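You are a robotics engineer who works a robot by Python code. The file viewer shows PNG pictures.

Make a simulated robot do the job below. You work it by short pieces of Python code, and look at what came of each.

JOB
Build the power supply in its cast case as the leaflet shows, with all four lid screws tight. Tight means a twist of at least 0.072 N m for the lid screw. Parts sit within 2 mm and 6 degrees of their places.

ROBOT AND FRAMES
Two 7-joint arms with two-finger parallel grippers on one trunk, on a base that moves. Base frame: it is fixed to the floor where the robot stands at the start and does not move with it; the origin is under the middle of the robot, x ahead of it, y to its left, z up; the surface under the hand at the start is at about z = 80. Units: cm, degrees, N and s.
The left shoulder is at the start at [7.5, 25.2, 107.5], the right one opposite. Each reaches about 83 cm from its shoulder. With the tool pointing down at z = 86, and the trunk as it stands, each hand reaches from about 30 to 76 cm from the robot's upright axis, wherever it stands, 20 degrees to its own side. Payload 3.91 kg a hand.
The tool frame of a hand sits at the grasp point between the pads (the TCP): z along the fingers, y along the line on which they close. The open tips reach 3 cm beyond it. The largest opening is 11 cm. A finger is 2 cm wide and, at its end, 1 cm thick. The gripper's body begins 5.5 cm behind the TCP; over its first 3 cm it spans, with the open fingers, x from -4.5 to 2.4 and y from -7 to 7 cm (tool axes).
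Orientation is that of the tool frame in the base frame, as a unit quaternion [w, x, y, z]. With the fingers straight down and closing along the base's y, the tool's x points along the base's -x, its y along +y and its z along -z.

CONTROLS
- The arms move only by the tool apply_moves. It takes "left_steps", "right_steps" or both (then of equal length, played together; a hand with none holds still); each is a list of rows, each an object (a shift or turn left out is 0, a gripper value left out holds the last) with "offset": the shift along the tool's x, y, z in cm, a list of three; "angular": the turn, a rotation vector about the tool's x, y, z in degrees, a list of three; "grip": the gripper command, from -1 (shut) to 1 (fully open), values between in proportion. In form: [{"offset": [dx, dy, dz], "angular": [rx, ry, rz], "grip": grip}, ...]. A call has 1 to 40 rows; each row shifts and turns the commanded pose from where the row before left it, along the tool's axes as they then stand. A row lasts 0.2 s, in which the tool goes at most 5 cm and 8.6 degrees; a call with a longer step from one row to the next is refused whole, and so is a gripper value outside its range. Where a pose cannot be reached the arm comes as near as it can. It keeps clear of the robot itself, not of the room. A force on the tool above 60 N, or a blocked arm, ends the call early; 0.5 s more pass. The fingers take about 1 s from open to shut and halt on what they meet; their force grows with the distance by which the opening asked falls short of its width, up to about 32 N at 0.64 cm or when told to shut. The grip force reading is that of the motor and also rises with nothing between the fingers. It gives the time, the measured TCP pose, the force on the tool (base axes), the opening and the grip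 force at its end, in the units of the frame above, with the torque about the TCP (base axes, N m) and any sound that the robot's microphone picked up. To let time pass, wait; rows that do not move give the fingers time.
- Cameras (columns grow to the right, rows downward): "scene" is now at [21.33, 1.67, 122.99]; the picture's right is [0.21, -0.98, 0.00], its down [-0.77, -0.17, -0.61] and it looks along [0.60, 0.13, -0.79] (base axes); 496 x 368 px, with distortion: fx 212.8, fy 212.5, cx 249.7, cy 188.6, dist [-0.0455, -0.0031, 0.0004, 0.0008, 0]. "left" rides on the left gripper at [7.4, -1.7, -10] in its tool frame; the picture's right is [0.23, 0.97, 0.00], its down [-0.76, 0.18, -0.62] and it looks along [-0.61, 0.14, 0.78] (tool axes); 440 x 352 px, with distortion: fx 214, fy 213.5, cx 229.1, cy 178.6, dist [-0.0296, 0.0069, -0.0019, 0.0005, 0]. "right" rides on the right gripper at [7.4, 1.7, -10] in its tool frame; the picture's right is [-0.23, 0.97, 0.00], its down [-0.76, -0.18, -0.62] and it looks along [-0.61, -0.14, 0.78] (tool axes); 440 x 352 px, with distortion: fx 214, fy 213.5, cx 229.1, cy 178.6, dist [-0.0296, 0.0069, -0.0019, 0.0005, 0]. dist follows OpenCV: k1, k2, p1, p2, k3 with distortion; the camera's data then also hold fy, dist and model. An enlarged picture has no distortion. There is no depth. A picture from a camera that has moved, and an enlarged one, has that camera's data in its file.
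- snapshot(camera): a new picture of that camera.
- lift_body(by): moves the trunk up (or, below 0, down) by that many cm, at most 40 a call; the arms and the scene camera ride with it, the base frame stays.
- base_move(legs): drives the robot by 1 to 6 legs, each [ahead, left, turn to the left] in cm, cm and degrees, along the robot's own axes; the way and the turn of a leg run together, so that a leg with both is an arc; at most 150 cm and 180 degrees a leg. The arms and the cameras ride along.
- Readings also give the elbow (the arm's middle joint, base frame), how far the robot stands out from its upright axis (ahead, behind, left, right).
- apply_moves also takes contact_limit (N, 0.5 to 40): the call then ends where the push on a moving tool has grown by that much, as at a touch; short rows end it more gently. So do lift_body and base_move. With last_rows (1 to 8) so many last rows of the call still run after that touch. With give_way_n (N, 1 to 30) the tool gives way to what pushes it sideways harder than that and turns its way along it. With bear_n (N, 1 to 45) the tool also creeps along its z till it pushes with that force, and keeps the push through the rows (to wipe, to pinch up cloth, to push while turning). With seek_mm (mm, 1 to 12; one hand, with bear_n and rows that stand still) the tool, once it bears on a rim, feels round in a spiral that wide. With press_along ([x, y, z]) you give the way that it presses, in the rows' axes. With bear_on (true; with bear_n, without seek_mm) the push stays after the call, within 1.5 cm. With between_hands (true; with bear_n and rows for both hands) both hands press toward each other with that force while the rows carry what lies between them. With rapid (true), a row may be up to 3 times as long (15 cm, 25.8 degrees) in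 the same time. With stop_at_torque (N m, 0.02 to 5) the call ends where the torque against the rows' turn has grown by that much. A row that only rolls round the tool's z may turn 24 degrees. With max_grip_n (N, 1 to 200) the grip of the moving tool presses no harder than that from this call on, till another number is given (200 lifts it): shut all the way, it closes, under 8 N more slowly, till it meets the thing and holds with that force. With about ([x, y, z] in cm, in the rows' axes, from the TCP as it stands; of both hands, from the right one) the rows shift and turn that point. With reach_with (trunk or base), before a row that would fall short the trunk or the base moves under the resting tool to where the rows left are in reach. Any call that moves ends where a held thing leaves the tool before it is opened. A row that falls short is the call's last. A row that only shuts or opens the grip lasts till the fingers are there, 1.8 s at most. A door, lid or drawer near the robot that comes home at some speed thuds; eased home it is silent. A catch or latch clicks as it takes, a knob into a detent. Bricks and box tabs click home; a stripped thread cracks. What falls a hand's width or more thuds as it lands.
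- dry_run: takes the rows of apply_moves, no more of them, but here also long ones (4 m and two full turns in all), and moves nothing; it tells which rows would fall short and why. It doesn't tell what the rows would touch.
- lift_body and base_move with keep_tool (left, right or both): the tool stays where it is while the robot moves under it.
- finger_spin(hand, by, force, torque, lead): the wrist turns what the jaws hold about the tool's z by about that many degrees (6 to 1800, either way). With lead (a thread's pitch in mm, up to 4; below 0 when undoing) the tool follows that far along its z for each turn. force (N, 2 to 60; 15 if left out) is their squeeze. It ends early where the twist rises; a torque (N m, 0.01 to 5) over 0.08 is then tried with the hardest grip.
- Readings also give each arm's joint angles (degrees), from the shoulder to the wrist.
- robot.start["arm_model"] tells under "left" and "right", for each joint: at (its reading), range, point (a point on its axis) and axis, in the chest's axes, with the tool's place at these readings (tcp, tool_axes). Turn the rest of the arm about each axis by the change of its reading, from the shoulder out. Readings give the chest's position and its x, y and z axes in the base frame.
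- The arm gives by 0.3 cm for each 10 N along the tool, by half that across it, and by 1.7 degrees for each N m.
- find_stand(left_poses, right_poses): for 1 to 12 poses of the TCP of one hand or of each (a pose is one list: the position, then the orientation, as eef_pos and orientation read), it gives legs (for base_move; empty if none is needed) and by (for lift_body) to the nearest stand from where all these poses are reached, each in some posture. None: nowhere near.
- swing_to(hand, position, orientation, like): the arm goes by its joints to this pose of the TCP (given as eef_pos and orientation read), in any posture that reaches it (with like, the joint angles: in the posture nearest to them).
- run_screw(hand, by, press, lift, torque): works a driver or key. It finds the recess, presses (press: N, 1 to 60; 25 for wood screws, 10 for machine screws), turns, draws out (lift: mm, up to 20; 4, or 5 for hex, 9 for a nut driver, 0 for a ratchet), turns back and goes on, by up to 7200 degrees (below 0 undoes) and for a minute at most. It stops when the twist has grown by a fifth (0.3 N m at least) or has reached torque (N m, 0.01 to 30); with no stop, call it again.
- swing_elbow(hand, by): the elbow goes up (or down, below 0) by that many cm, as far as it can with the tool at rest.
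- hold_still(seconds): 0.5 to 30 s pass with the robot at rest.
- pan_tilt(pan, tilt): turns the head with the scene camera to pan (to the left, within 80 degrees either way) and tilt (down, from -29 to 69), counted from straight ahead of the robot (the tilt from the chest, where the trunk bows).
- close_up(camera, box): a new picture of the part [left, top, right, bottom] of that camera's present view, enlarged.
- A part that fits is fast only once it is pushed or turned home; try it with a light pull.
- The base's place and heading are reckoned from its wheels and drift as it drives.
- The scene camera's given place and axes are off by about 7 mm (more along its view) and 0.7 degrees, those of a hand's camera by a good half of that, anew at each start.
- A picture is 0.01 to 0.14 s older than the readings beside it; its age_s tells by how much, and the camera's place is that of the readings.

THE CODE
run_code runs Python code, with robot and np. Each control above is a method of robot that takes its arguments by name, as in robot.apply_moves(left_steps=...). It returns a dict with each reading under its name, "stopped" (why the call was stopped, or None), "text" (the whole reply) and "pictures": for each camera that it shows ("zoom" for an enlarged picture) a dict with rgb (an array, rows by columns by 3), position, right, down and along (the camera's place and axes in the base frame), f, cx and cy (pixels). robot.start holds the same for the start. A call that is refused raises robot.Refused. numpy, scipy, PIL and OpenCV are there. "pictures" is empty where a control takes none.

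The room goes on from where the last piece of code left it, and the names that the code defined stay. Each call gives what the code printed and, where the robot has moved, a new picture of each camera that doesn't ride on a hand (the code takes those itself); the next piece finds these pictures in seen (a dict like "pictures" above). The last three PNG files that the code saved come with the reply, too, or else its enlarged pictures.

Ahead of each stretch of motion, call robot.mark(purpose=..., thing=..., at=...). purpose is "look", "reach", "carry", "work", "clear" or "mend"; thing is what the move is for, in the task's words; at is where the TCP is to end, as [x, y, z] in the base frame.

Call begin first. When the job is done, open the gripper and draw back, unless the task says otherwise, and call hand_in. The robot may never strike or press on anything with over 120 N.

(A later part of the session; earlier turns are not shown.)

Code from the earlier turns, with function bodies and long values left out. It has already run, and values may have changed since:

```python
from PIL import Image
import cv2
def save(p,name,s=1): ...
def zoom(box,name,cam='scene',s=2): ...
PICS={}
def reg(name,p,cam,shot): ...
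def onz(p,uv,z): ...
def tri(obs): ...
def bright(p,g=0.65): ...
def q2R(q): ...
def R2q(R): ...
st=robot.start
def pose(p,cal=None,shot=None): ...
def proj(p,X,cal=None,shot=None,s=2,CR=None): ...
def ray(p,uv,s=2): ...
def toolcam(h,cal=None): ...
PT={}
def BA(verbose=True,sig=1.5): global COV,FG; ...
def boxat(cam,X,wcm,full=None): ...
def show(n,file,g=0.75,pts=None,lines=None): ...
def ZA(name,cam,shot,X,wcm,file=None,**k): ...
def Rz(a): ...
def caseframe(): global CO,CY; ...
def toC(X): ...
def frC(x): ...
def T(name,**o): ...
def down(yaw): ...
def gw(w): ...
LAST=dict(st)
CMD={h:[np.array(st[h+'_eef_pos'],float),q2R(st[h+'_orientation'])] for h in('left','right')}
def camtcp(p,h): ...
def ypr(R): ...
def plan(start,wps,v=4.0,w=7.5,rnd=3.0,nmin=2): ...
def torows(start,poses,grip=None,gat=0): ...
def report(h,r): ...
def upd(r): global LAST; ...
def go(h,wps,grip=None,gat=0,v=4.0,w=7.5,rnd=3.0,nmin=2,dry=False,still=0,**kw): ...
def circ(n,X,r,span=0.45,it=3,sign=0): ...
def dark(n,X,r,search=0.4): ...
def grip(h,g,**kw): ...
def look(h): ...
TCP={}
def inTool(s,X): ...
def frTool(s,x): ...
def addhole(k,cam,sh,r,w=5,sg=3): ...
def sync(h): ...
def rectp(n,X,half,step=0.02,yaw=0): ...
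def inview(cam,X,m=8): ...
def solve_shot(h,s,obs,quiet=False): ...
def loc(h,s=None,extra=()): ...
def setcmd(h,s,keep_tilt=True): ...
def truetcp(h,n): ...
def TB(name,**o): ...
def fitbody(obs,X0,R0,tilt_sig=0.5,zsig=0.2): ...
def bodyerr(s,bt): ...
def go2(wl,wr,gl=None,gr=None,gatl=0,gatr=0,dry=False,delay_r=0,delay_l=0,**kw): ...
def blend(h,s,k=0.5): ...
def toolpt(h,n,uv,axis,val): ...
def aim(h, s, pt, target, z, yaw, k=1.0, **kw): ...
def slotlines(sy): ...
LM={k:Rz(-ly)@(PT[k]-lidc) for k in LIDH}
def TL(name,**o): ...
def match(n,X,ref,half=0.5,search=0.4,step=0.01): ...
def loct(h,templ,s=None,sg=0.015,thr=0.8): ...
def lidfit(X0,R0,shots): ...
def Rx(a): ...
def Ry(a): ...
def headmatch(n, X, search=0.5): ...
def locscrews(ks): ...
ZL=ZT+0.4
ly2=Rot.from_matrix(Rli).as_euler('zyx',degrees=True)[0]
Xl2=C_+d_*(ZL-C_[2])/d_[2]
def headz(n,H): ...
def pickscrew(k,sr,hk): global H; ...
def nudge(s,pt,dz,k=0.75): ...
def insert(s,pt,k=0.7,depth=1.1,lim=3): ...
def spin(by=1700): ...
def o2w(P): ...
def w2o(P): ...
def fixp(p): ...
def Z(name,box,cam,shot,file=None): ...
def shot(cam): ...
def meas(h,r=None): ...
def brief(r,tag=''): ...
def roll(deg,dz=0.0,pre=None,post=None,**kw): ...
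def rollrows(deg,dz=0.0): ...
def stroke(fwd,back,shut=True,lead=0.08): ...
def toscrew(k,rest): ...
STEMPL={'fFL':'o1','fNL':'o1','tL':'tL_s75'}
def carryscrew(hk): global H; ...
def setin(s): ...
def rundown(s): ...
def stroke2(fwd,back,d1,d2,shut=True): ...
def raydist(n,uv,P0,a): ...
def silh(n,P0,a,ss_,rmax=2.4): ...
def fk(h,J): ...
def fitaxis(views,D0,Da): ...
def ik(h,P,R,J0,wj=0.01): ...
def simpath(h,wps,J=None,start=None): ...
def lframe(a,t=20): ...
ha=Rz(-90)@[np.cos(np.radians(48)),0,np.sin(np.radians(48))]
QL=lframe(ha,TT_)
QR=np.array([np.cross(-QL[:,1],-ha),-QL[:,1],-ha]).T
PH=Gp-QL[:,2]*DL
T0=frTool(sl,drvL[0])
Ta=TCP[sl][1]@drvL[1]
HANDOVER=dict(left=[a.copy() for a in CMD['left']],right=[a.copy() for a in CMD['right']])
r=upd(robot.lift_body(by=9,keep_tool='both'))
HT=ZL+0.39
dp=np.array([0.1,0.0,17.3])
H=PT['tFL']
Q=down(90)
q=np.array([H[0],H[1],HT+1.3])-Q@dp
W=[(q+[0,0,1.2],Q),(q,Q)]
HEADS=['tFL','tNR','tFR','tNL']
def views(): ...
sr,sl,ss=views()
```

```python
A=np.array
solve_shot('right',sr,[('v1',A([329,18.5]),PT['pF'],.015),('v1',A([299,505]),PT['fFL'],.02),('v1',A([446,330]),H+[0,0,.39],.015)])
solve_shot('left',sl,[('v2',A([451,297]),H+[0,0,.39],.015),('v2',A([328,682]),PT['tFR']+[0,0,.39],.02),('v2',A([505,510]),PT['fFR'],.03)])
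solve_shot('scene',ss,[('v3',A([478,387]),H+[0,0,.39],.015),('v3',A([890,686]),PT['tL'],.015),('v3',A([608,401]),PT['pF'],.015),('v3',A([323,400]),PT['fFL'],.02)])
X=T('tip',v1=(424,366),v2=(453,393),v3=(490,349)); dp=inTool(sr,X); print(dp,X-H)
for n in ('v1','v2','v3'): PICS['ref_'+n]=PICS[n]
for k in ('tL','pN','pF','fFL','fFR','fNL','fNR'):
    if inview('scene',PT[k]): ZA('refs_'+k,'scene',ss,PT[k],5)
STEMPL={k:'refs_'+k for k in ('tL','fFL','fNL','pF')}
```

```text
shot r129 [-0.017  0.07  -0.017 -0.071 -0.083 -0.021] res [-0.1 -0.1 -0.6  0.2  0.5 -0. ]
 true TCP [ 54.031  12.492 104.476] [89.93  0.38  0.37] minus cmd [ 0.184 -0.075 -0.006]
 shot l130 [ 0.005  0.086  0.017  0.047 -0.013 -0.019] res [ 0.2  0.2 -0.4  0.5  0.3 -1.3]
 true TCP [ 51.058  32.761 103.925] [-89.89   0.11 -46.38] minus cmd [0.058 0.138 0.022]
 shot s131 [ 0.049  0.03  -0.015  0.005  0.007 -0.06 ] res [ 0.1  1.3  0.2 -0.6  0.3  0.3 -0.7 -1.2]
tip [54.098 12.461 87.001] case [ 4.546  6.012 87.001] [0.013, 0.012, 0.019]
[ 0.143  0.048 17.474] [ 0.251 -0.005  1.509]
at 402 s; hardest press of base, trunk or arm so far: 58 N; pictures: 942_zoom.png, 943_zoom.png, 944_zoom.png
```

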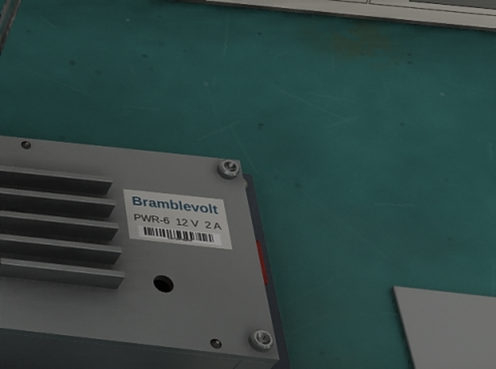

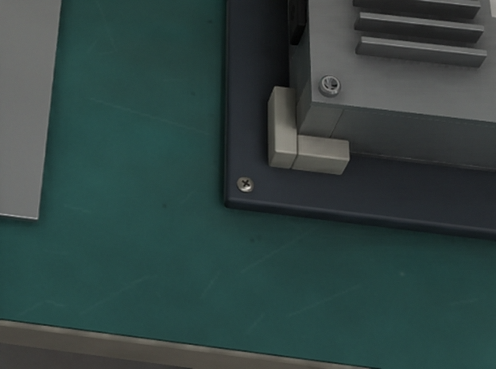

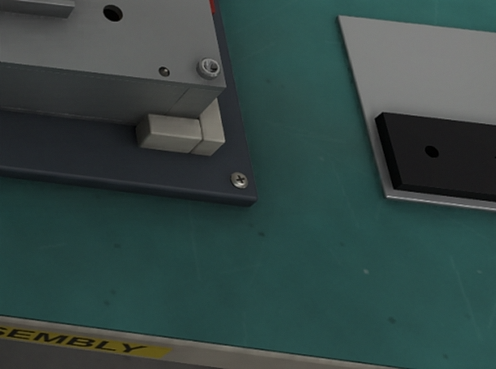

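```python
CIRC={'tL':.415}; TEMPL={}
for k in ('fFL','fNL','pF'):
    ZA('refr_'+k,'right',sr,PT[k],5); TEMPL[k]='refr_'+k
TEMPL.update(fFR='zc',fNR='zc')
robot.mark(purpose='work',thing='lid screw',at=[H[0],H[1],HT+17.3])
e=X-H-[0,0,.39]
go('right',[(CMD['right'][0]+[-0.75*e[0],-0.75*e[1],0.55-e[2]],CMD['right'][1])],v=0.4)
def tipcheck():
    sr=loc('right'); ss=loct('scene',STEMPL); sl=look('left'); e=frTool(sr,dp)-H-[0,0,.39]; print('tip err',e)
    P=[H+[0,0,.39],frTool(sr,dp)]
    ZA('v1','right',sr,H+[0,0,1],5,'a.png',pts=P); ZA('v2','left',sl,H+[0,0,1],5,'b.png',pts=P); ZA('v3','scene',ss,H+[0,0,1],5,'c.png',pts=P)
    ims=[np.array(Image.open(f)) for f in ('a.png','b.png','c.png')]; out=[]
    for im,n in zip(ims,('v1','v2','v3')):
        u,v=np.round(proj(n,H+[0,0,.8])).astype(int); u=np.clip(u,110,im.shape[1]-110); v=np.clip(v,140,im.shape[0]-140); out.append(cv2.resize(im[v-140:v+140,u-110:u+110],None,fx=1.7,fy=1.7,interpolation=cv2.INTER_CUBIC))
    import os
    for f in ('a.png','b.png','c.png'): os.remove(f)
    Image.fromarray(np.hstack(out)).save('t.png')
    return sr,e
sr,e=tipcheck()
```

```text
right t 402.7 stopped None | pos [ 53.63  12.56 103.91] ypr [90.    0.16  0.16] | cmd [ 53.658  12.571 103.913] [90.  0.  0.] 
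   F [0.3, 0.8, -1.6] T [0.0, 0.0, -0.01] w 3.3 gf 31.9 J [113.6, 19.6, -79.6, 84.2, 88.8, -100.1, -25.6]
   extra {"right joints allow a turn about the tool's z of": [200.0, -140.0], 'hardest press of base, trunk or arm so far': '58 N', 'stops so far': 1}
r132 camtcp [ 53.621  12.271 103.82 ] [89.94  0.3   0.24] minus cmd [-0.037 -0.3   -0.092]
 used ['fFL_r132', 'fNL_r132', 'pF_r132']
 shot r132 [-0.021  0.137  0.048 -0.109 -0.019 -0.016] res [-0.3  0.1  0.1 -0.1  0.1  0.1]
 true TCP [ 53.681  12.417 103.884] [89.94  0.35  0.34] minus cmd [ 0.023 -0.154 -0.029]
 used ['tL_s133', 'fFL_s133', 'fNL_s133', 'pF_s133']
 shot s133 [ 0.028  0.018 -0.002 -0.015  0.03  -0.061] res [-0.1  0.2  0.1 -0.1  0.3  0.1 -0.3 -0.2]
l134 camtcp [ 51.039  32.763 103.849] [-89.87   0.15 -46.4 ] minus cmd [ 0.039  0.14  -0.054]
tip err [-0.106 -0.088  0.527]
at 403 s; hardest press of base, trunk or arm so far: 58 N; pictures: scene, t.png
```

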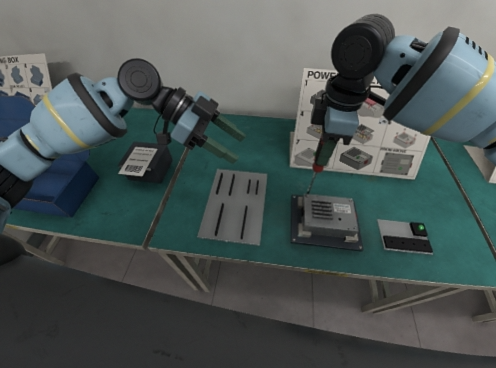

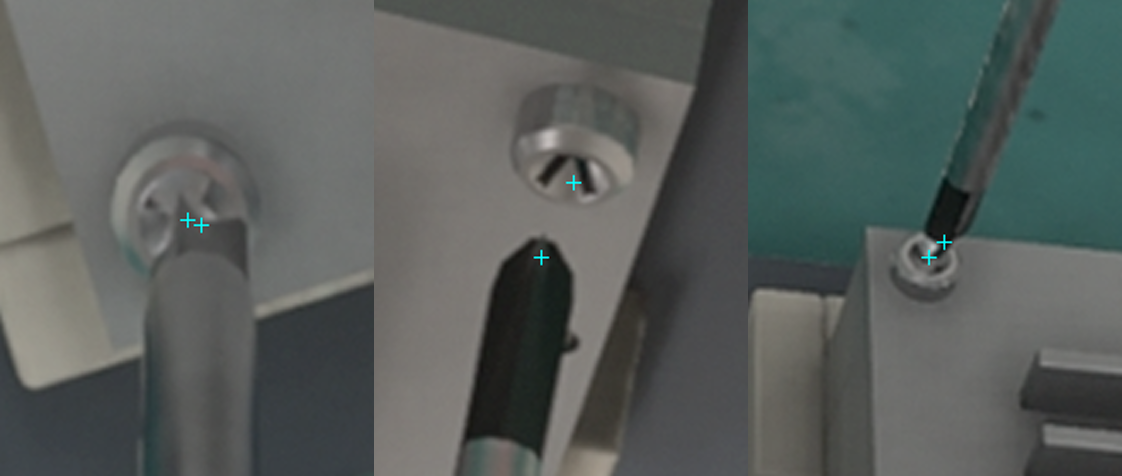

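```python
r=upd(robot.run_screw(hand='right',by=720,press=10,lift=4,torque=0.15)); print(r['text'])
CMD['right']=list(meas('right'))
sr,e=tipcheck()
```

```text
t: 425.5
left_eef_pos: [50.88, 32.73, 103.95]
left_orientation: [0.321, 0.63, 0.63, -0.32]
left_ft_force: [1.1, -0.4, 0.0]
left_torque: [0.02, 0.01, -0.01]
left_width: 6.03
left_finger_force: 0.1
left_joint angles: [90.7, 48.1, -61.6, 100.8, 114.5, -63.4, -47.3]
left_elbow: [28.19, 68.28, 108.83]
right_eef_pos: [53.64, 12.65, 103.21]
right_orientation: [0.007, 0.297, 0.955, 0.0]
right_ft_force: [-0.1, 0.3, -1.3]
right_torque: [-0.02, 0.04, 0.01]
right_width: 3.3
right_finger_force: 31.9
right_joint angles: [108.1, 18.4, -72.8, 84.7, 82.3, -104.7, 98.8]
right_elbow: [37.78, -12.74, 114.58]
trunk travel left (down, up): [-42.9, 8.5]
robot x, y, heading: [0.06, 20.43, 0.1]
stands out: [58.7, 28.0, 56.1, 40.4]
chest position: [3.72, 20.11, 117.57]
chest axes: [[0.9167, -0.0023, -0.3996], [0.0024, 1.0, -0.0001], [0.3996, -0.0009, 0.9167]]
head pan, tilt: [12.1, 52.2]
hardest press of base, trunk or arm so far: 58 N
stops so far: 1
turned: 4.0
stopped: the twist has grown
r135 camtcp [ 53.631  12.495 103.058] [-34.49   0.81  -0.36] minus cmd [-0.029 -0.125 -0.152]
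 used ['tL_r135', 'fFL_r135', 'pF_r135']
 shot r135 [ 0.027  0.045  0.02  -0.073 -0.008  0.031] res [-0.1  0.  -0.   0.8  0.3 -0.4]
 true TCP [ 53.69   12.467 103.081] [-34.52   0.87  -0.41] minus cmd [ 0.03  -0.153 -0.129]
 used ['tL_s136', 'fFL_s136', 'fNL_s136', 'pF_s136']
 shot s136 [ 0.029  0.002 -0.018 -0.016  0.023 -0.046] res [ 0.1  0.1 -0.1  0.   0.2 -0.  -0.1 -0.1]
l137 camtcp [ 51.018  32.783 103.88 ] [-89.87   0.15 -46.4 ] minus cmd [ 0.018  0.16  -0.023]
tip err [ 0.017 -0.004 -0.275]
at 426 s; hardest press of base, trunk or arm so far: 58 N; pictures: scene, t.png
```

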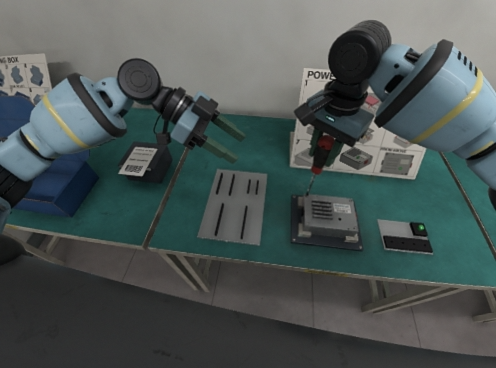

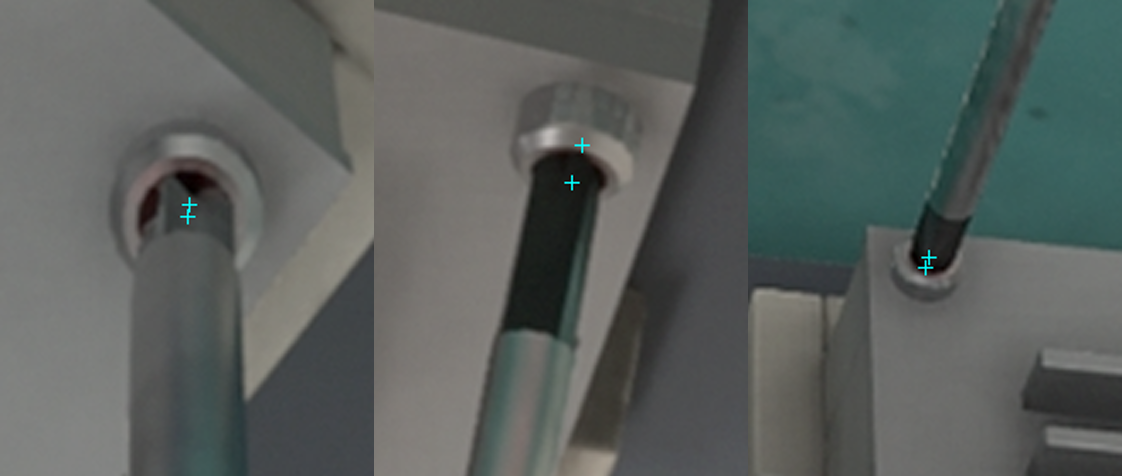

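```python
print({k:v for k,v in r.items() if k not in st and k!='text'})
def prove(tq=0.14,step=1.5,n=12):
    y0=ypr(meas('right')[1])[0]
    r=upd(robot.apply_moves(right_steps=[{'offset':[0,0,0]}]*3+[{'angular':[0,0,step]}]*n,bear_n=10,stop_at_torque=tq,about=dp.tolist()))
    report('right',r); print('turned',y0-ypr(meas('right')[1])[0]); CMD['right']=list(meas('right')); return r
r=prove()
sr,e=tipcheck()
```

```text
{'hardest press of base, trunk or arm so far': '58 N', 'stops so far': 1, 'turned': 4.0}
right t 427.2 stopped stopped in row 6 (right hand): the torque grew by the amount asked; the commanded pose is now the measured one | pos [ 53.41  12.59 103.13] ypr [-36.47   1.16  -0.5 ] | cmd [ 53.66  12.62 103.21] [-34.55   0.77  -0.24] 
   F [0.0, -0.4, -1.2] T [-0.03, 0.02, 0.05] w 3.3 gf 32.2 J [107.9, 18.5, -72.7, 85.4, 81.8, -104.9, 101.3]
   extra {"right joints allow a turn about the tool's z of": [70.0, -270.0], 'hardest press of base, trunk or arm so far': '58 N', 'stops so far': 1, 'stopped in row 6 (right hand)': 'the torque grew by the amount asked; the commanded pose is now the measured one'}
turned 1.9190626484240667
r138 camtcp [ 53.52   12.673 103.151] [-36.48   1.3   -0.47] minus cmd [0.11  0.083 0.021]
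 used ['tL_r138', 'fFL_r138', 'pF_r138']
 shot r138 [-0.065  0.051  0.119 -0.109 -0.066 -0.007] res [ 0.   0.  -0.4  0.9  0.  -0.4]
 true TCP [ 53.547  12.52  103.106] [-36.52   1.33  -0.58] minus cmd [ 0.137 -0.07  -0.024]
 used ['tL_s139', 'fFL_s139', 'fNL_s139', 'pF_s139']
 shot s139 [ 0.025 -0.004 -0.012 -0.024  0.026 -0.061] res [ 0.1 -0.2 -0.1  0.1  0.   0.1 -0.   0. ]
l140 camtcp [ 51.018  32.773 103.88 ] [-89.87   0.15 -46.4 ] minus cmd [ 0.018  0.15  -0.023]
tip err [ 0.019 -0.001 -0.248]
at 427 s; hardest press of base, trunk or arm so far: 58 N; pictures: scene, t.png
```

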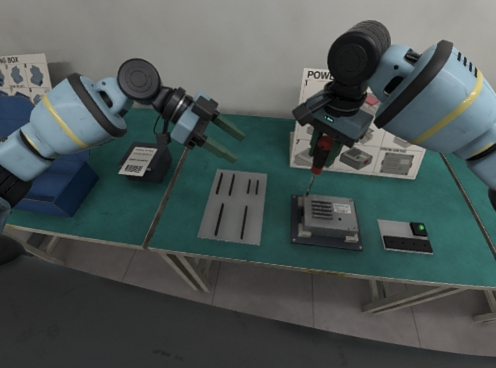

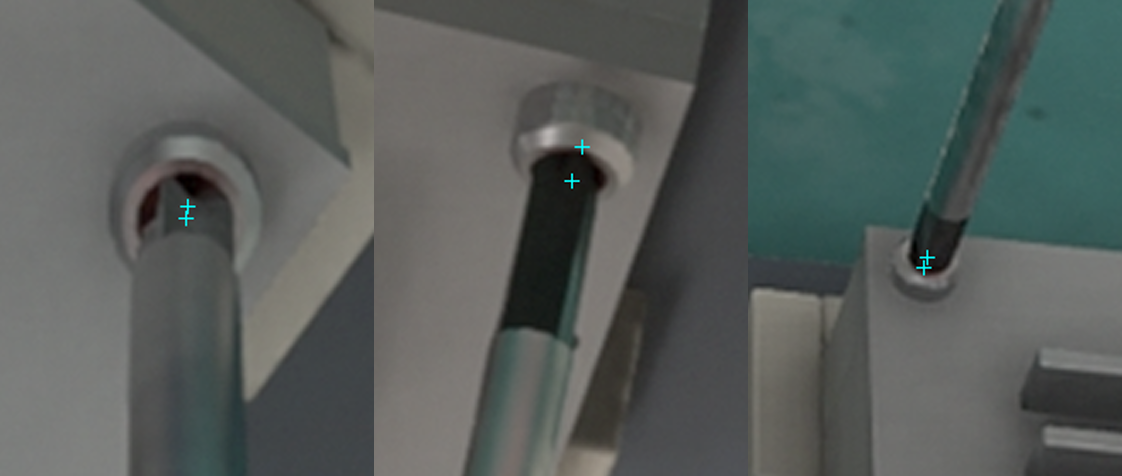

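```python
def nextscrew(k,sr,yaw=75):
    global H
    H=PT[k]; CMD['right']=[TCP[sr][0].copy(),TCP[sr][1].copy()]; p0,R0=CMD['right']
    Q=down(yaw); q=np.array([H[0],H[1],HT+0.85])-Q@dp
    robot.mark(purpose='carry',thing='screwdriver',at=q.tolist())
    go('right',[(p0+[0,0,2.4],R0),(q+[0,0,1.3],Q),(q,Q)],v=2,rnd=0.8,still=2)
    robot.mark(purpose='work',thing='lid screw',at=[H[0],H[1],HT+17.2])
    sr,e=tipcheck()
    if np.linalg.norm(e[:2])>0.15 or e[2]>0.95:
        go('right',[(CMD['right'][0]+[-0.6*e[0],-0.6*e[1],0.55-e[2]],CMD['right'][1])],v=0.4); sr,e=tipcheck()
    return sr,e
sr,e=nextscrew('tNR',sr)
```

```text
right t 431.6 stopped None | pos [ 46.23  -0.1  104.14] ypr [74.89 -0.23  0.11] | cmd [ 46.173  -0.001 104.206] [75.  0.  0.] 
   F [-0.1, -0.3, -1.1] T [0.0, 0.01, 0.02] w 3.3 gf 31.7 J [113.1, 44.5, -78.1, 110.3, 93.8, -100.9, -9.1]
   extra {'left_mean force': [-0.07, -0.33, -0.32], 'right_mean force': [-0.15, 0.2, -1.07], "right joints allow a turn about the tool's z of": [180.0, -160.0], 'hardest press of base, trunk or arm so far': '58 N', 'stops so far': 1}
r141 camtcp [ 46.088  -0.179 103.977] [75.01 -0.14  0.13] minus cmd [-0.084 -0.179 -0.229]
 used ['fNL_r141', 'fFR_r141', 'fNR_r141']
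 shot r141 [-0.077  0.09   0.073 -0.1   -0.073 -0.039] res [-0.4  0.   0.2  0.4 -0.  -0.2]
 true TCP [ 46.233  -0.105 103.988] [74.99 -0.02  0.18] minus cmd [ 0.061 -0.105 -0.218]
 used ['tL_s142', 'fFL_s142', 'fNL_s142', 'pF_s142']
 shot s142 [-0.009  0.039  0.07  -0.013  0.062 -0.15 ] res [-0.8 -0.1  1.7 -0.1  0.3  1.1 -0.9 -0.7]
l143 camtcp [ 51.02   32.783 103.848] [-89.86   0.15 -46.4 ] minus cmd [ 0.02   0.16  -0.055]
tip err [ 0.054 -0.049  0.632]
at 432 s; hardest press of base, trunk or arm so far: 58 N; pictures: scene, t.png
```

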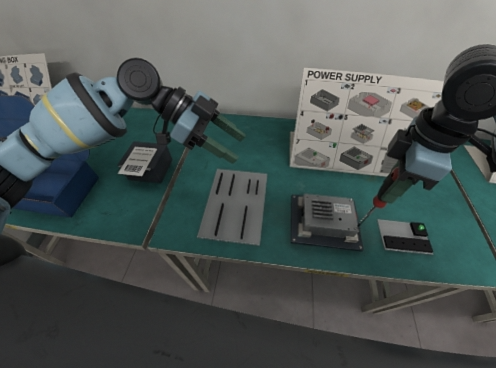

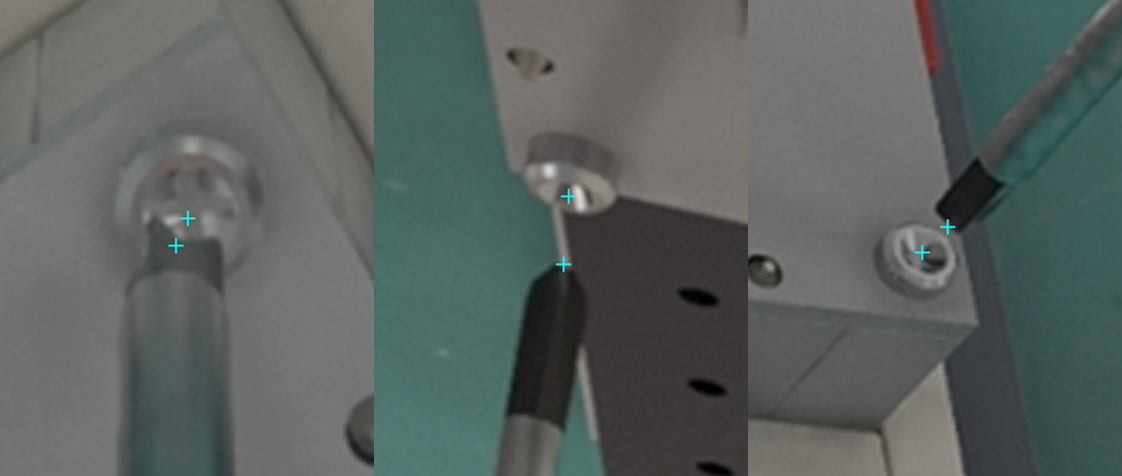

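```python
def tighten():
    r=upd(robot.run_screw(hand='right',by=720,press=10,lift=4,torque=0.15)); report('right',r); print(r['right_elbow'],r['text'].split('stops so far')[-1])
    CMD['right']=list(meas('right')); return tipcheck()
sr,e=tighten()
```

```text
right t 450.0 stopped the twist has grown | pos [ 45.89  -0.05 103.17] ypr [52.21  0.51  0.25] | cmd [ 46.173  -0.001 104.206] [75.  0.  0.] 
   F [0.8, -0.3, 0.0] T [-0.02, -0.03, -0.01] w 3.3 gf 31.8 J [110.7, 45.0, -76.8, 111.7, 91.7, -100.7, 14.2]
   extra {'hardest press of base, trunk or arm so far': '58 N', 'stops so far': 1, 'turned': 4.0}
[31.06, -26.32, 116.14] : 1
turned: 4.0
stopped: the twist has grown
r144 camtcp [ 45.956  -0.032 103.088] [52.24  0.65  0.25] minus cmd [ 0.066  0.018 -0.082]
 used ['fNL_r144', 'fFR_r144', 'fNR_r144']
 shot r144 [-0.063 -0.024  0.033  0.009 -0.069 -0.012] res [-0.4  0.1  0.3  0.1 -0.1 -0.3]
 true TCP [ 46.006  -0.092 103.046] [52.21  0.68  0.2 ] minus cmd [ 0.116 -0.042 -0.124]
 used ['tL_s145', 'fFL_s145', 'fNL_s145', 'pF_s145']
 shot s145 [-0.004  0.036  0.063 -0.007  0.045 -0.155] res [-0.8 -0.1  1.3 -0.2  0.4  1.  -0.8 -0.7]
l146 camtcp [ 51.009  32.773 103.87 ] [-89.87   0.15 -46.4 ] minus cmd [ 0.009  0.15  -0.034]
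tip err [-0.001  0.011 -0.31 ]
at 450 s; hardest press of base, trunk or arm so far: 58 N; pictures: scene, t.png
```

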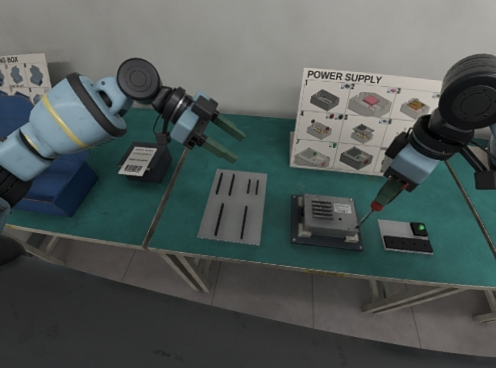

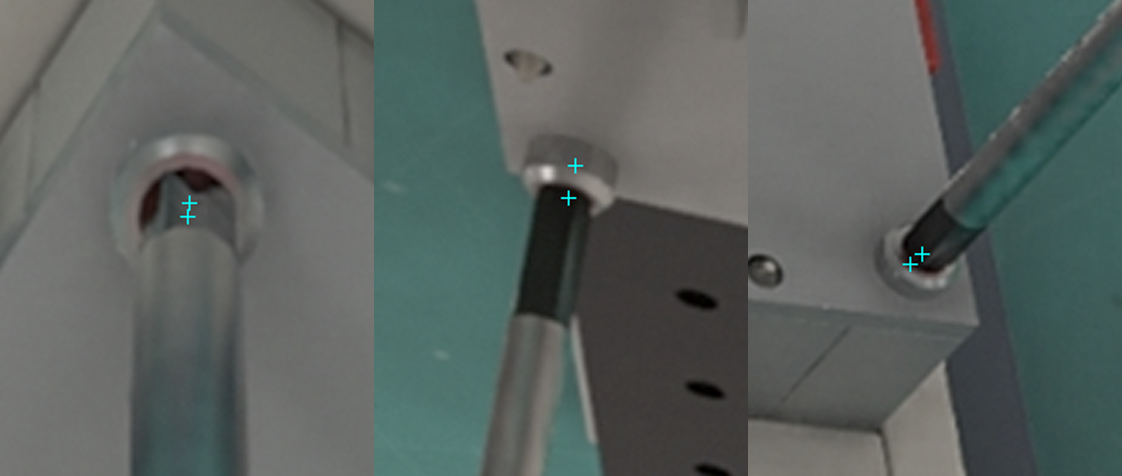

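```python
r=prove()
assert r['stopped'] and 'torque' in r['stopped']
sr=loc('right'); print(frTool(sr,dp)-H)
sr,e=nextscrew('tFR',sr)
```

```text
right t 452.1 stopped stopped in row 8 (right hand): the torque grew by the amount asked; the commanded pose is now the measured one | pos [ 45.95  -0.25 103.18] ypr [47.64  0.79  0.47] | cmd [ 45.89  -0.05 103.17] [52.21  0.51  0.25] 
   F [0.4, 0.0, -0.8] T [-0.02, 0.02, 0.06] w 3.3 gf 31.9 J [110.4, 45.3, -76.4, 112.0, 91.6, -100.6, 18.8]
   extra {"right joints allow a turn about the tool's z of": [150.0, -190.0], 'hardest press of base, trunk or arm so far': '58 N', 'stops so far': 1, 'stopped in row 8 (right hand)': 'the torque grew by the amount asked; the commanded pose is now the measured one'}
turned 4.5627679560726335
r147 camtcp [ 45.983  -0.257 103.086] [47.69  0.8   0.51] minus cmd [ 0.033 -0.007 -0.094]
 used ['tL_r147', 'fNL_r147', 'fFR_r147', 'fNR_r147']
 shot r147 [ 0.066 -0.028  0.06  -0.046 -0.023 -0.01 ] res [ 0.3 -0.3 -0.7  0.4 -0.   0.5 -0.1 -0. ]
 true TCP [ 45.969  -0.193 103.029] [47.68  0.86  0.51] minus cmd [ 0.019  0.057 -0.151]
[0.009 0.016 0.062]
right t 454.3 stopped None | pos [ 54.77   0.27 104.44] ypr [74.47  0.04  0.32] | cmd [ 54.77    0.602 104.206] [75.  0.  0.] 
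   F [0.0, 0.0, -0.5] T [0.04, 0.02, 0.02] w 3.3 gf 32.3 J [111.9, 35.0, -76.1, 88.8, 88.3, -102.7, -21.1]
   extra {'left_mean force': [0.5, 0.24, -0.1], 'right_mean force': [0.28, 0.14, -0.98], "right joints allow a turn about the tool's z of": [190.0, -150.0], 'hardest press of base, trunk or arm so far': '58 N', 'stops so far': 1}
r148 camtcp [ 54.716   0.41  104.297] [74.41  0.02  0.22] minus cmd [-0.054 -0.193  0.091]
 used ['tL_r148', 'fNL_r148', 'fFR_r148']
 shot r148 [-0.115 -0.039  0.068 -0.103  0.023 -0.041] res [-0.5 -0.6  0.4  0.9  0.9  1. ]
 true TCP [ 54.826   0.383 104.233] [74.46  0.07  0.31] minus cmd [ 0.056 -0.219  0.027]
 used ['tL_s149', 'fFL_s149', 'fNL_s149', 'pF_s149']
 shot s149 [ 0.005 -0.019 -0.015 -0.041  0.038 -0.101] res [-0.1 -0.4  0.1  0.4 -0.2  0.3  0.2 -0.3]
l150 camtcp [ 51.019  32.783 103.86 ] [-89.87   0.15 -46.4 ] minus cmd [ 0.019  0.16  -0.044]
tip err [ 0.078 -0.123  0.877]
at 454 s; hardest press of base, trunk or arm so far: 58 N; pictures: scene, t.png
```

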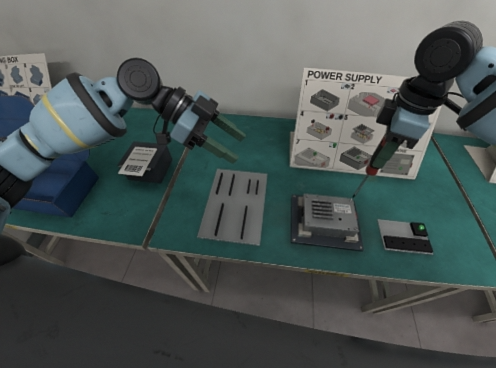

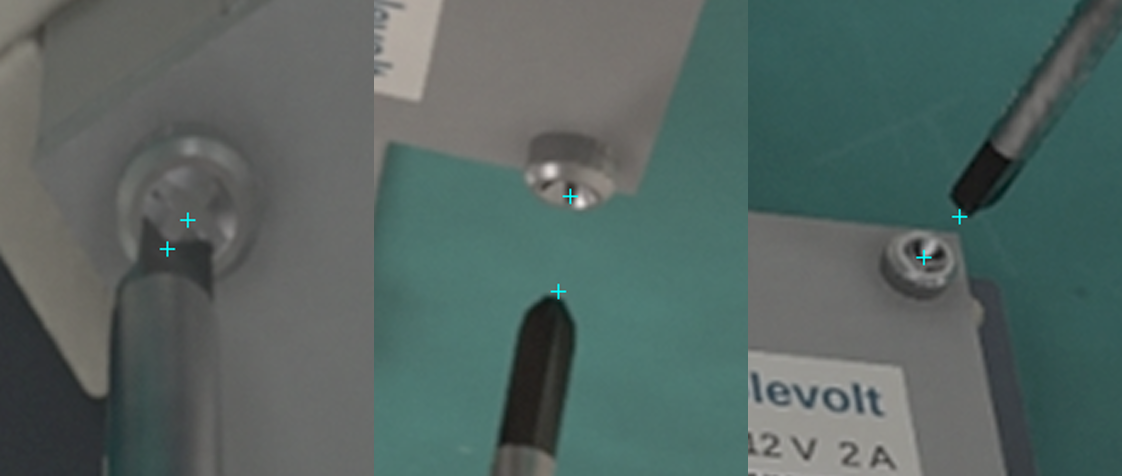

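```python
go('right',[(CMD['right'][0]+[-0.5*e[0],-0.5*e[1],-0.4],CMD['right'][1])],v=0.4); sr,e=tipcheck()
assert np.linalg.norm(e[:2])<0.19
sr,e=tighten()
```

```text
right t 455.4 stopped None | pos [ 54.69   0.67 103.9 ] ypr [74.47 -0.05  0.25] | cmd [ 54.731   0.664 103.806] [75.  0.  0.] 
   F [0.8, -0.6, -0.1] T [-0.03, 0.04, 0.0] w 3.3 gf 31.8 J [112.2, 35.0, -77.5, 89.1, 88.8, -101.6, -20.8]
   extra {"right joints allow a turn about the tool's z of": [190.0, -150.0], 'hardest press of base, trunk or arm so far': '58 N', 'stops so far': 1}
r151 camtcp [ 54.568   0.675 103.808] [74.33 -0.02  0.17] minus cmd [-0.163  0.011  0.002]
 used ['tL_r151', 'fNL_r151', 'fFR_r151']
 shot r151 [-0.13  -0.042  0.016 -0.094  0.061 -0.061] res [-0.5 -0.6  0.7  0.9  0.7  1.1]
 true TCP [ 54.668   0.613 103.782] [74.42  0.02  0.26] minus cmd [-0.063 -0.051 -0.024]
 used ['tL_s152', 'fFL_s152', 'fNL_s152', 'pF_s152']
 shot s152 [ 0.009 -0.018 -0.016 -0.042  0.043 -0.102] res [-0.1 -0.4  0.1  0.4 -0.2  0.3  0.2 -0.3]
l153 camtcp [ 51.01   32.783 103.837] [-89.86   0.15 -46.39] minus cmd [ 0.01   0.16  -0.066]
tip err [-0.097  0.089  0.425]
right t 477.0 stopped the twist has grown | pos [ 54.62   0.6  103.18] ypr [-31.32   0.71  -0.44] | cmd [ 54.731   0.664 103.806] [75.  0.  0.] 
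   F [0.3, 1.2, -0.1] T [0.04, -0.02, 0.0] w 3.3 gf 32.0 J [107.0, 34.3, -71.2, 90.1, 83.6, -105.0, 85.2]
   extra {'hardest press of base, trunk or arm so far': '58 N', 'stops so far': 1, 'turned': 33.0}
[34.3, -21.57, 114.66] : 1
turned: 33.0
stopped: the twist has grown
r154 camtcp [ 54.489   0.652 103.11 ] [-31.31   0.68  -0.5 ] minus cmd [-0.131  0.052 -0.07 ]
 used ['tL_r154', 'pF_r154']
 shot r154 [-0.024  0.09   0.113 -0.102 -0.045  0.022] res [ 0.1 -0.1 -0.2  0.2]
 true TCP [ 54.579   0.517 103.093] [-31.36   0.73  -0.58] minus cmd [-0.041 -0.083 -0.087]
 used ['tL_s155', 'fFL_s155', 'fNL_s155', 'pF_s155']
 shot s155 [ 0.016 -0.008  0.003 -0.025  0.042 -0.09 ] res [-0.4 -0.2  0.1  0.4  0.   0.4  0.3 -0.5]
l156 camtcp [ 51.029  32.773 103.869] [-89.87   0.15 -46.4 ] minus cmd [ 0.029  0.15  -0.034]
tip err [ 0.019 -0.023 -0.263]
at 477 s; hardest press of base, trunk or arm so far: 58 N; pictures: scene, t.png
```

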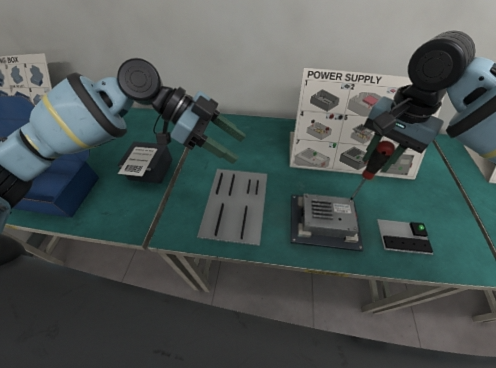

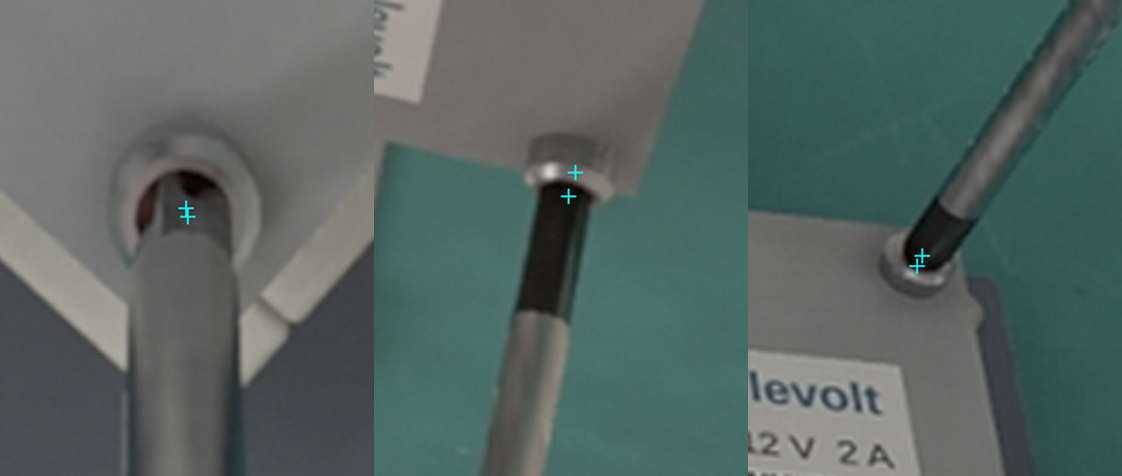

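```python
r=prove()
assert r['stopped'] and 'torque' in r['stopped']
sr=loc('right'); print(frTool(sr,dp)-H)
sr,e=nextscrew('tNL',sr)
```

```text
right t 479.0 stopped stopped in row 8 (right hand): the torque grew by the amount asked; the commanded pose is now the measured one | pos [ 54.57   0.64 103.18] ypr [-35.64   0.8   -0.5 ] | cmd [ 54.62   0.6  103.18] [-31.32   0.71  -0.44] 
   F [-1.1, 0.3, -0.1] T [0.01, 0.06, 0.02] w 3.3 gf 32.0 J [106.7, 34.3, -70.7, 90.5, 83.2, -105.3, 89.7]
   extra {"right joints allow a turn about the tool's z of": [80.0, -260.0], 'hardest press of base, trunk or arm so far': '58 N', 'stops so far': 1, 'stopped in row 8 (right hand)': 'the torque grew by the amount asked; the commanded pose is now the measured one'}
turned 4.31302217739389
r157 camtcp [ 54.507   0.511 103.187] [-35.69   0.83  -0.64] minus cmd [-0.063 -0.129  0.007]
 used ['tL_r157', 'pF_r157']
 shot r157 [ 0.033 -0.042  0.059 -0.001  0.005  0.025] res [ 0.2 -0.1 -0.3  0.1]
 true TCP [ 54.536   0.53  103.115] [-35.71   0.85  -0.62] minus cmd [-0.034 -0.11  -0.065]
[ 0.02  -0.015  0.149]
right t 483.3 stopped None | pos [ 45.34  12.25 104.2 ] ypr [74.63 -0.11 -0.23] | cmd [ 45.334  11.99  104.206] [75.  0.  0.] 
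   F [-0.3, 0.1, -0.9] T [0.01, -0.01, 0.0] w 3.3 gf 32.2 J [114.5, 25.8, -80.3, 104.6, 93.5, -99.8, 4.4]
   extra {'left_mean force': [-0.17, -0.26, 0.28], 'right_mean force': [0.04, 0.19, -0.49], "right joints allow a turn about the tool's z of": [170.0, -170.0], 'hardest press of base, trunk or arm so far': '58 N', 'stops so far': 1}
r158 camtcp [ 45.26   12.11  104.239] [74.58 -0.07 -0.23] minus cmd [-0.074  0.12   0.032]
 used ['tL_r158', 'fFL_r158', 'fNL_r158', 'pF_r158', 'fFR_r158']
 shot r158 [-0.138 -0.029  0.036 -0.131  0.026 -0.028] res [-0.5 -0.4 -0.7  0.4 -0.1  0.5  0.4 -0.1  1.3  0.6]
 true TCP [ 45.387  12.066 104.21 ] [74.62 -0.01 -0.12] minus cmd [0.054 0.077 0.004]
 used ['tL_s159', 'fFL_s159', 'fNL_s159']
 shot s159 [ 0.004 -0.006 -0.02  -0.038  0.044 -0.116] res [-0.1 -0.6  0.3  0.1 -0.2  0.5]
l160 camtcp [ 51.02   32.783 103.848] [-89.86   0.15 -46.4 ] minus cmd [ 0.02   0.16  -0.055]
tip err [0.05  0.041 0.854]
at 483 s; hardest press of base, trunk or arm so far: 58 N; pictures: scene, t.png
```

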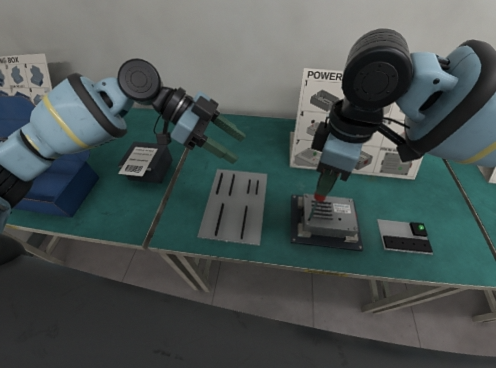

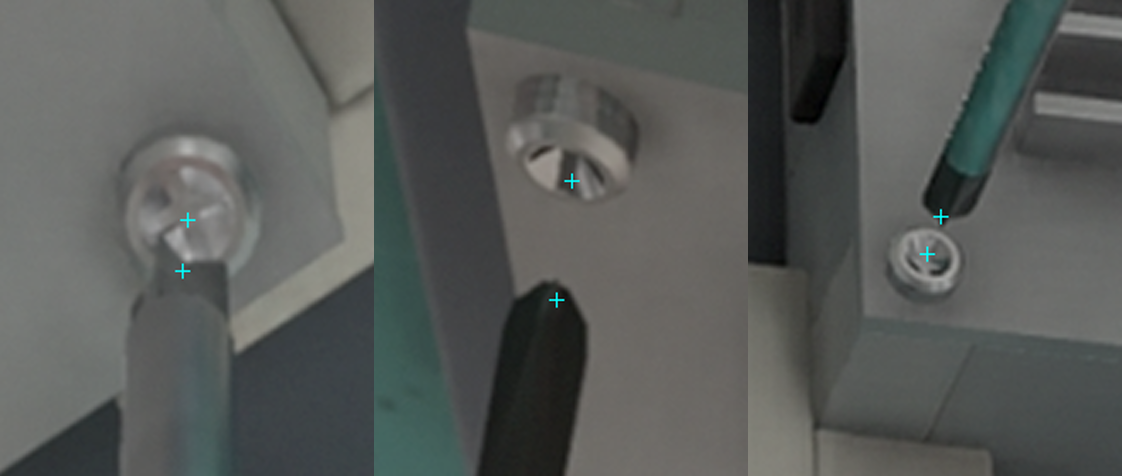

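```python
sr,e=tighten()
```

```text
right t 500.8 stopped the twist has grown | pos [ 45.32  12.13 103.08] ypr [58.05  0.31 -0.09] | cmd [ 45.334  11.99  104.206] [75.  0.  0.] 
   F [-0.3, -0.6, 0.9] T [0.04, -0.03, 0.02] w 3.29 gf 32.1 J [112.4, 26.0, -79.6, 105.6, 91.4, -99.8, 21.4]
   extra {'hardest press of base, trunk or arm so far': '58 N', 'stops so far': 1, 'turned': 4.0}
[36.54, -17.24, 116.8] : 1
turned: 4.0
stopped: the twist has grown
r161 camtcp [ 45.247  12.097 103.103] [57.95  0.32  0.03] minus cmd [-0.073 -0.033  0.023]
 used ['tL_r161', 'fNL_r161', 'pF_r161', 'fFR_r161']
 shot r161 [-0.101 -0.038 -0.031 -0.018  0.049 -0.088] res [-0.6 -0.5 -0.3  0.7  0.6  0.1  0.7  0.6]
 true TCP [ 45.278  12.001 103.106] [58.05  0.35  0.03] minus cmd [-0.042 -0.129  0.026]
 used ['tL_s162', 'fFL_s162', 'fNL_s162']
 shot s162 [ 0.008 -0.022 -0.034 -0.05   0.033 -0.093] res [ 0.3 -0.5  0.   0.3 -0.3  0.1]
l163 camtcp [ 51.019  32.773 103.87 ] [-89.87   0.15 -46.4 ] minus cmd [ 0.019  0.15  -0.034]
tip err [ 0.017  0.05  -0.25 ]
at 501 s; hardest press of base, trunk or arm so far: 58 N; pictures: scene, t.png
```

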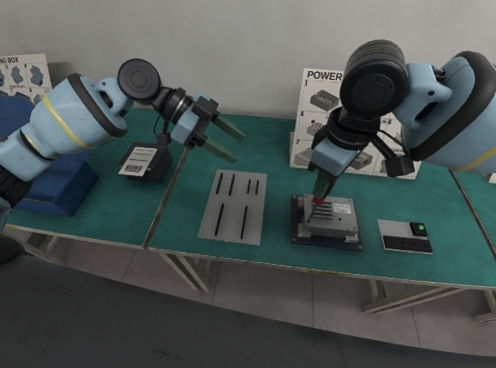

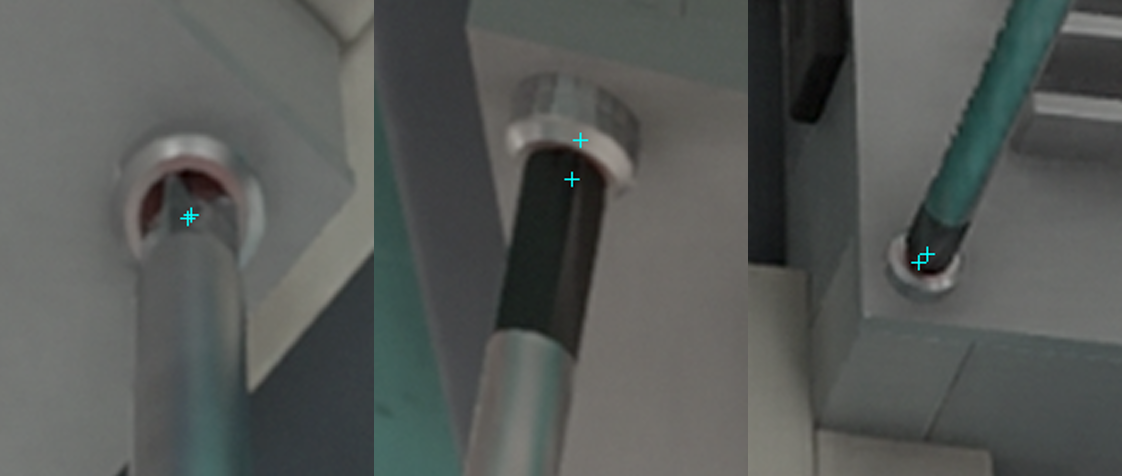

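```python
r=prove()
assert r['stopped'] and 'torque' in r['stopped']
sr=loc('right'); print(frTool(sr,dp)-H)
CMD['right']=[TCP[sr][0].copy(),TCP[sr][1].copy()]; p0,R0=CMD['right']
PRh,QRh=HANDOVER['right']
W=[(p0+[0,0,3],R0),(PRh,QRh)]
print([ (P+R@dp).round(1).tolist() for P,R in plan(CMD['right'],W,v=2.5,w=6,rnd=1)])
robot.mark(purpose='carry',thing='screwdriver',at=PRh.tolist())
go('right',W,v=2.5,w=6,rnd=1,still=1)
sl=look('left'); sr=look('right'); ss=loct('scene',STEMPL)
T0=frTool(sr,dp); Ta=frTool(sr,[0.12,0,0])-T0; Ta/=np.linalg.norm(Ta); print(T0,Ta,ha)
ax=[[T0,T0+Ta*20.65]]
ZA('k4','scene',ss,T0+Ta*11,30,'a.png',lines=ax)
ZA('k6','left',sl,T0+Ta*10,26,'b.png',lines=ax)
ZA('k3','scene',ss,frC([0,0,85.5]),18,'c.png')
```

```text
right t 502.9 stopped stopped in row 9 (right hand): the torque grew by the amount asked; the commanded pose is now the measured one | pos [ 45.15  12.12 103.14] ypr [52.72  0.51 -0.26] | cmd [ 45.32  12.13 103.08] [58.05  0.31 -0.09] 
   F [0.5, 0.2, -0.5] T [0.04, -0.01, -0.02] w 3.29 gf 32.2 J [112.3, 25.9, -79.5, 105.8, 91.1, -100.0, 26.8]
   extra {"right joints allow a turn about the tool's z of": [140.0, -190.0], 'hardest press of base, trunk or arm so far': '58 N', 'stops so far': 1, 'stopped in row 9 (right hand)': 'the torque grew by the amount asked; the commanded pose is now the measured one'}
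turned 5.333687235333116
r164 camtcp [ 45.116  12.061 103.095] [52.81  0.63 -0.23] minus cmd [-0.034 -0.059 -0.045]
 used ['tL_r164', 'fNL_r164', 'pF_r164', 'fFR_r164']
 shot r164 [-0.082  0.026  0.03  -0.045  0.071 -0.065] res [-0.7 -0.2 -0.3  0.8  0.9  0.   0.8  0. ]
 true TCP [ 45.195  12.039 103.095] [52.9   0.66 -0.19] minus cmd [ 0.045 -0.081 -0.045]
[0.02  0.032 0.128]
[[45.3, 11.9, 86.4], [45.3, 11.9, 88.0], [46.0, 13.5, 88.4], [47.0, 15.6, 88.1], [47.8, 17.8, 88.0], [48.5, 19.9, 87.9], [49.2, 22.0, 88.0], [49.7, 24.1, 88.2], [50.2, 26.1, 88.4], [50.6, 28.0, 88.7], [50.8, 29.6, 89.1], [50.9, 30.7, 89.3], [51.0, 31.2, 89.5]]
right t 505.8 stopped None | pos [ 51.07  19.5  102.48] ypr [89.92 -0.29 38.22] | cmd [ 51.019  19.598 102.547] [90.    0.   38.34] 
   F [-0.5, -0.8, -0.6] T [-0.05, 0.0, 0.0] w 3.29 gf 31.5 J [96.2, 27.8, -66.9, 96.2, 95.0, -68.6, -27.6]
   extra {"right joints allow a turn about the tool's z of": [200.0, -140.0], 'hardest press of base, trunk or arm so far': '58 N', 'stops so far': 1}
l165 camtcp [ 51.031  32.793 103.859] [-89.86   0.16 -46.4 ] minus cmd [ 0.031  0.17  -0.044]
r166 camtcp [ 51.1    19.741 102.445] [89.99 -0.34 38.19] minus cmd [ 0.082  0.143 -0.102]
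 used ['tL_s167', 'fFL_s167', 'fNL_s167', 'pF_s167']
 shot s167 [ 0.023  0.02   0.023 -0.023  0.025 -0.089] res [ 0.4 -0.1  0.5 -0.4  0.2  0.1 -1.2  0.5]
[50.948 31.281 89.323] [ 0.009 -0.666  0.746] [ 0.    -0.669  0.743]
at 506 s; hardest press of base, trunk or arm so far: 58 N; pictures: scene, a.png, b.png, c.png
```

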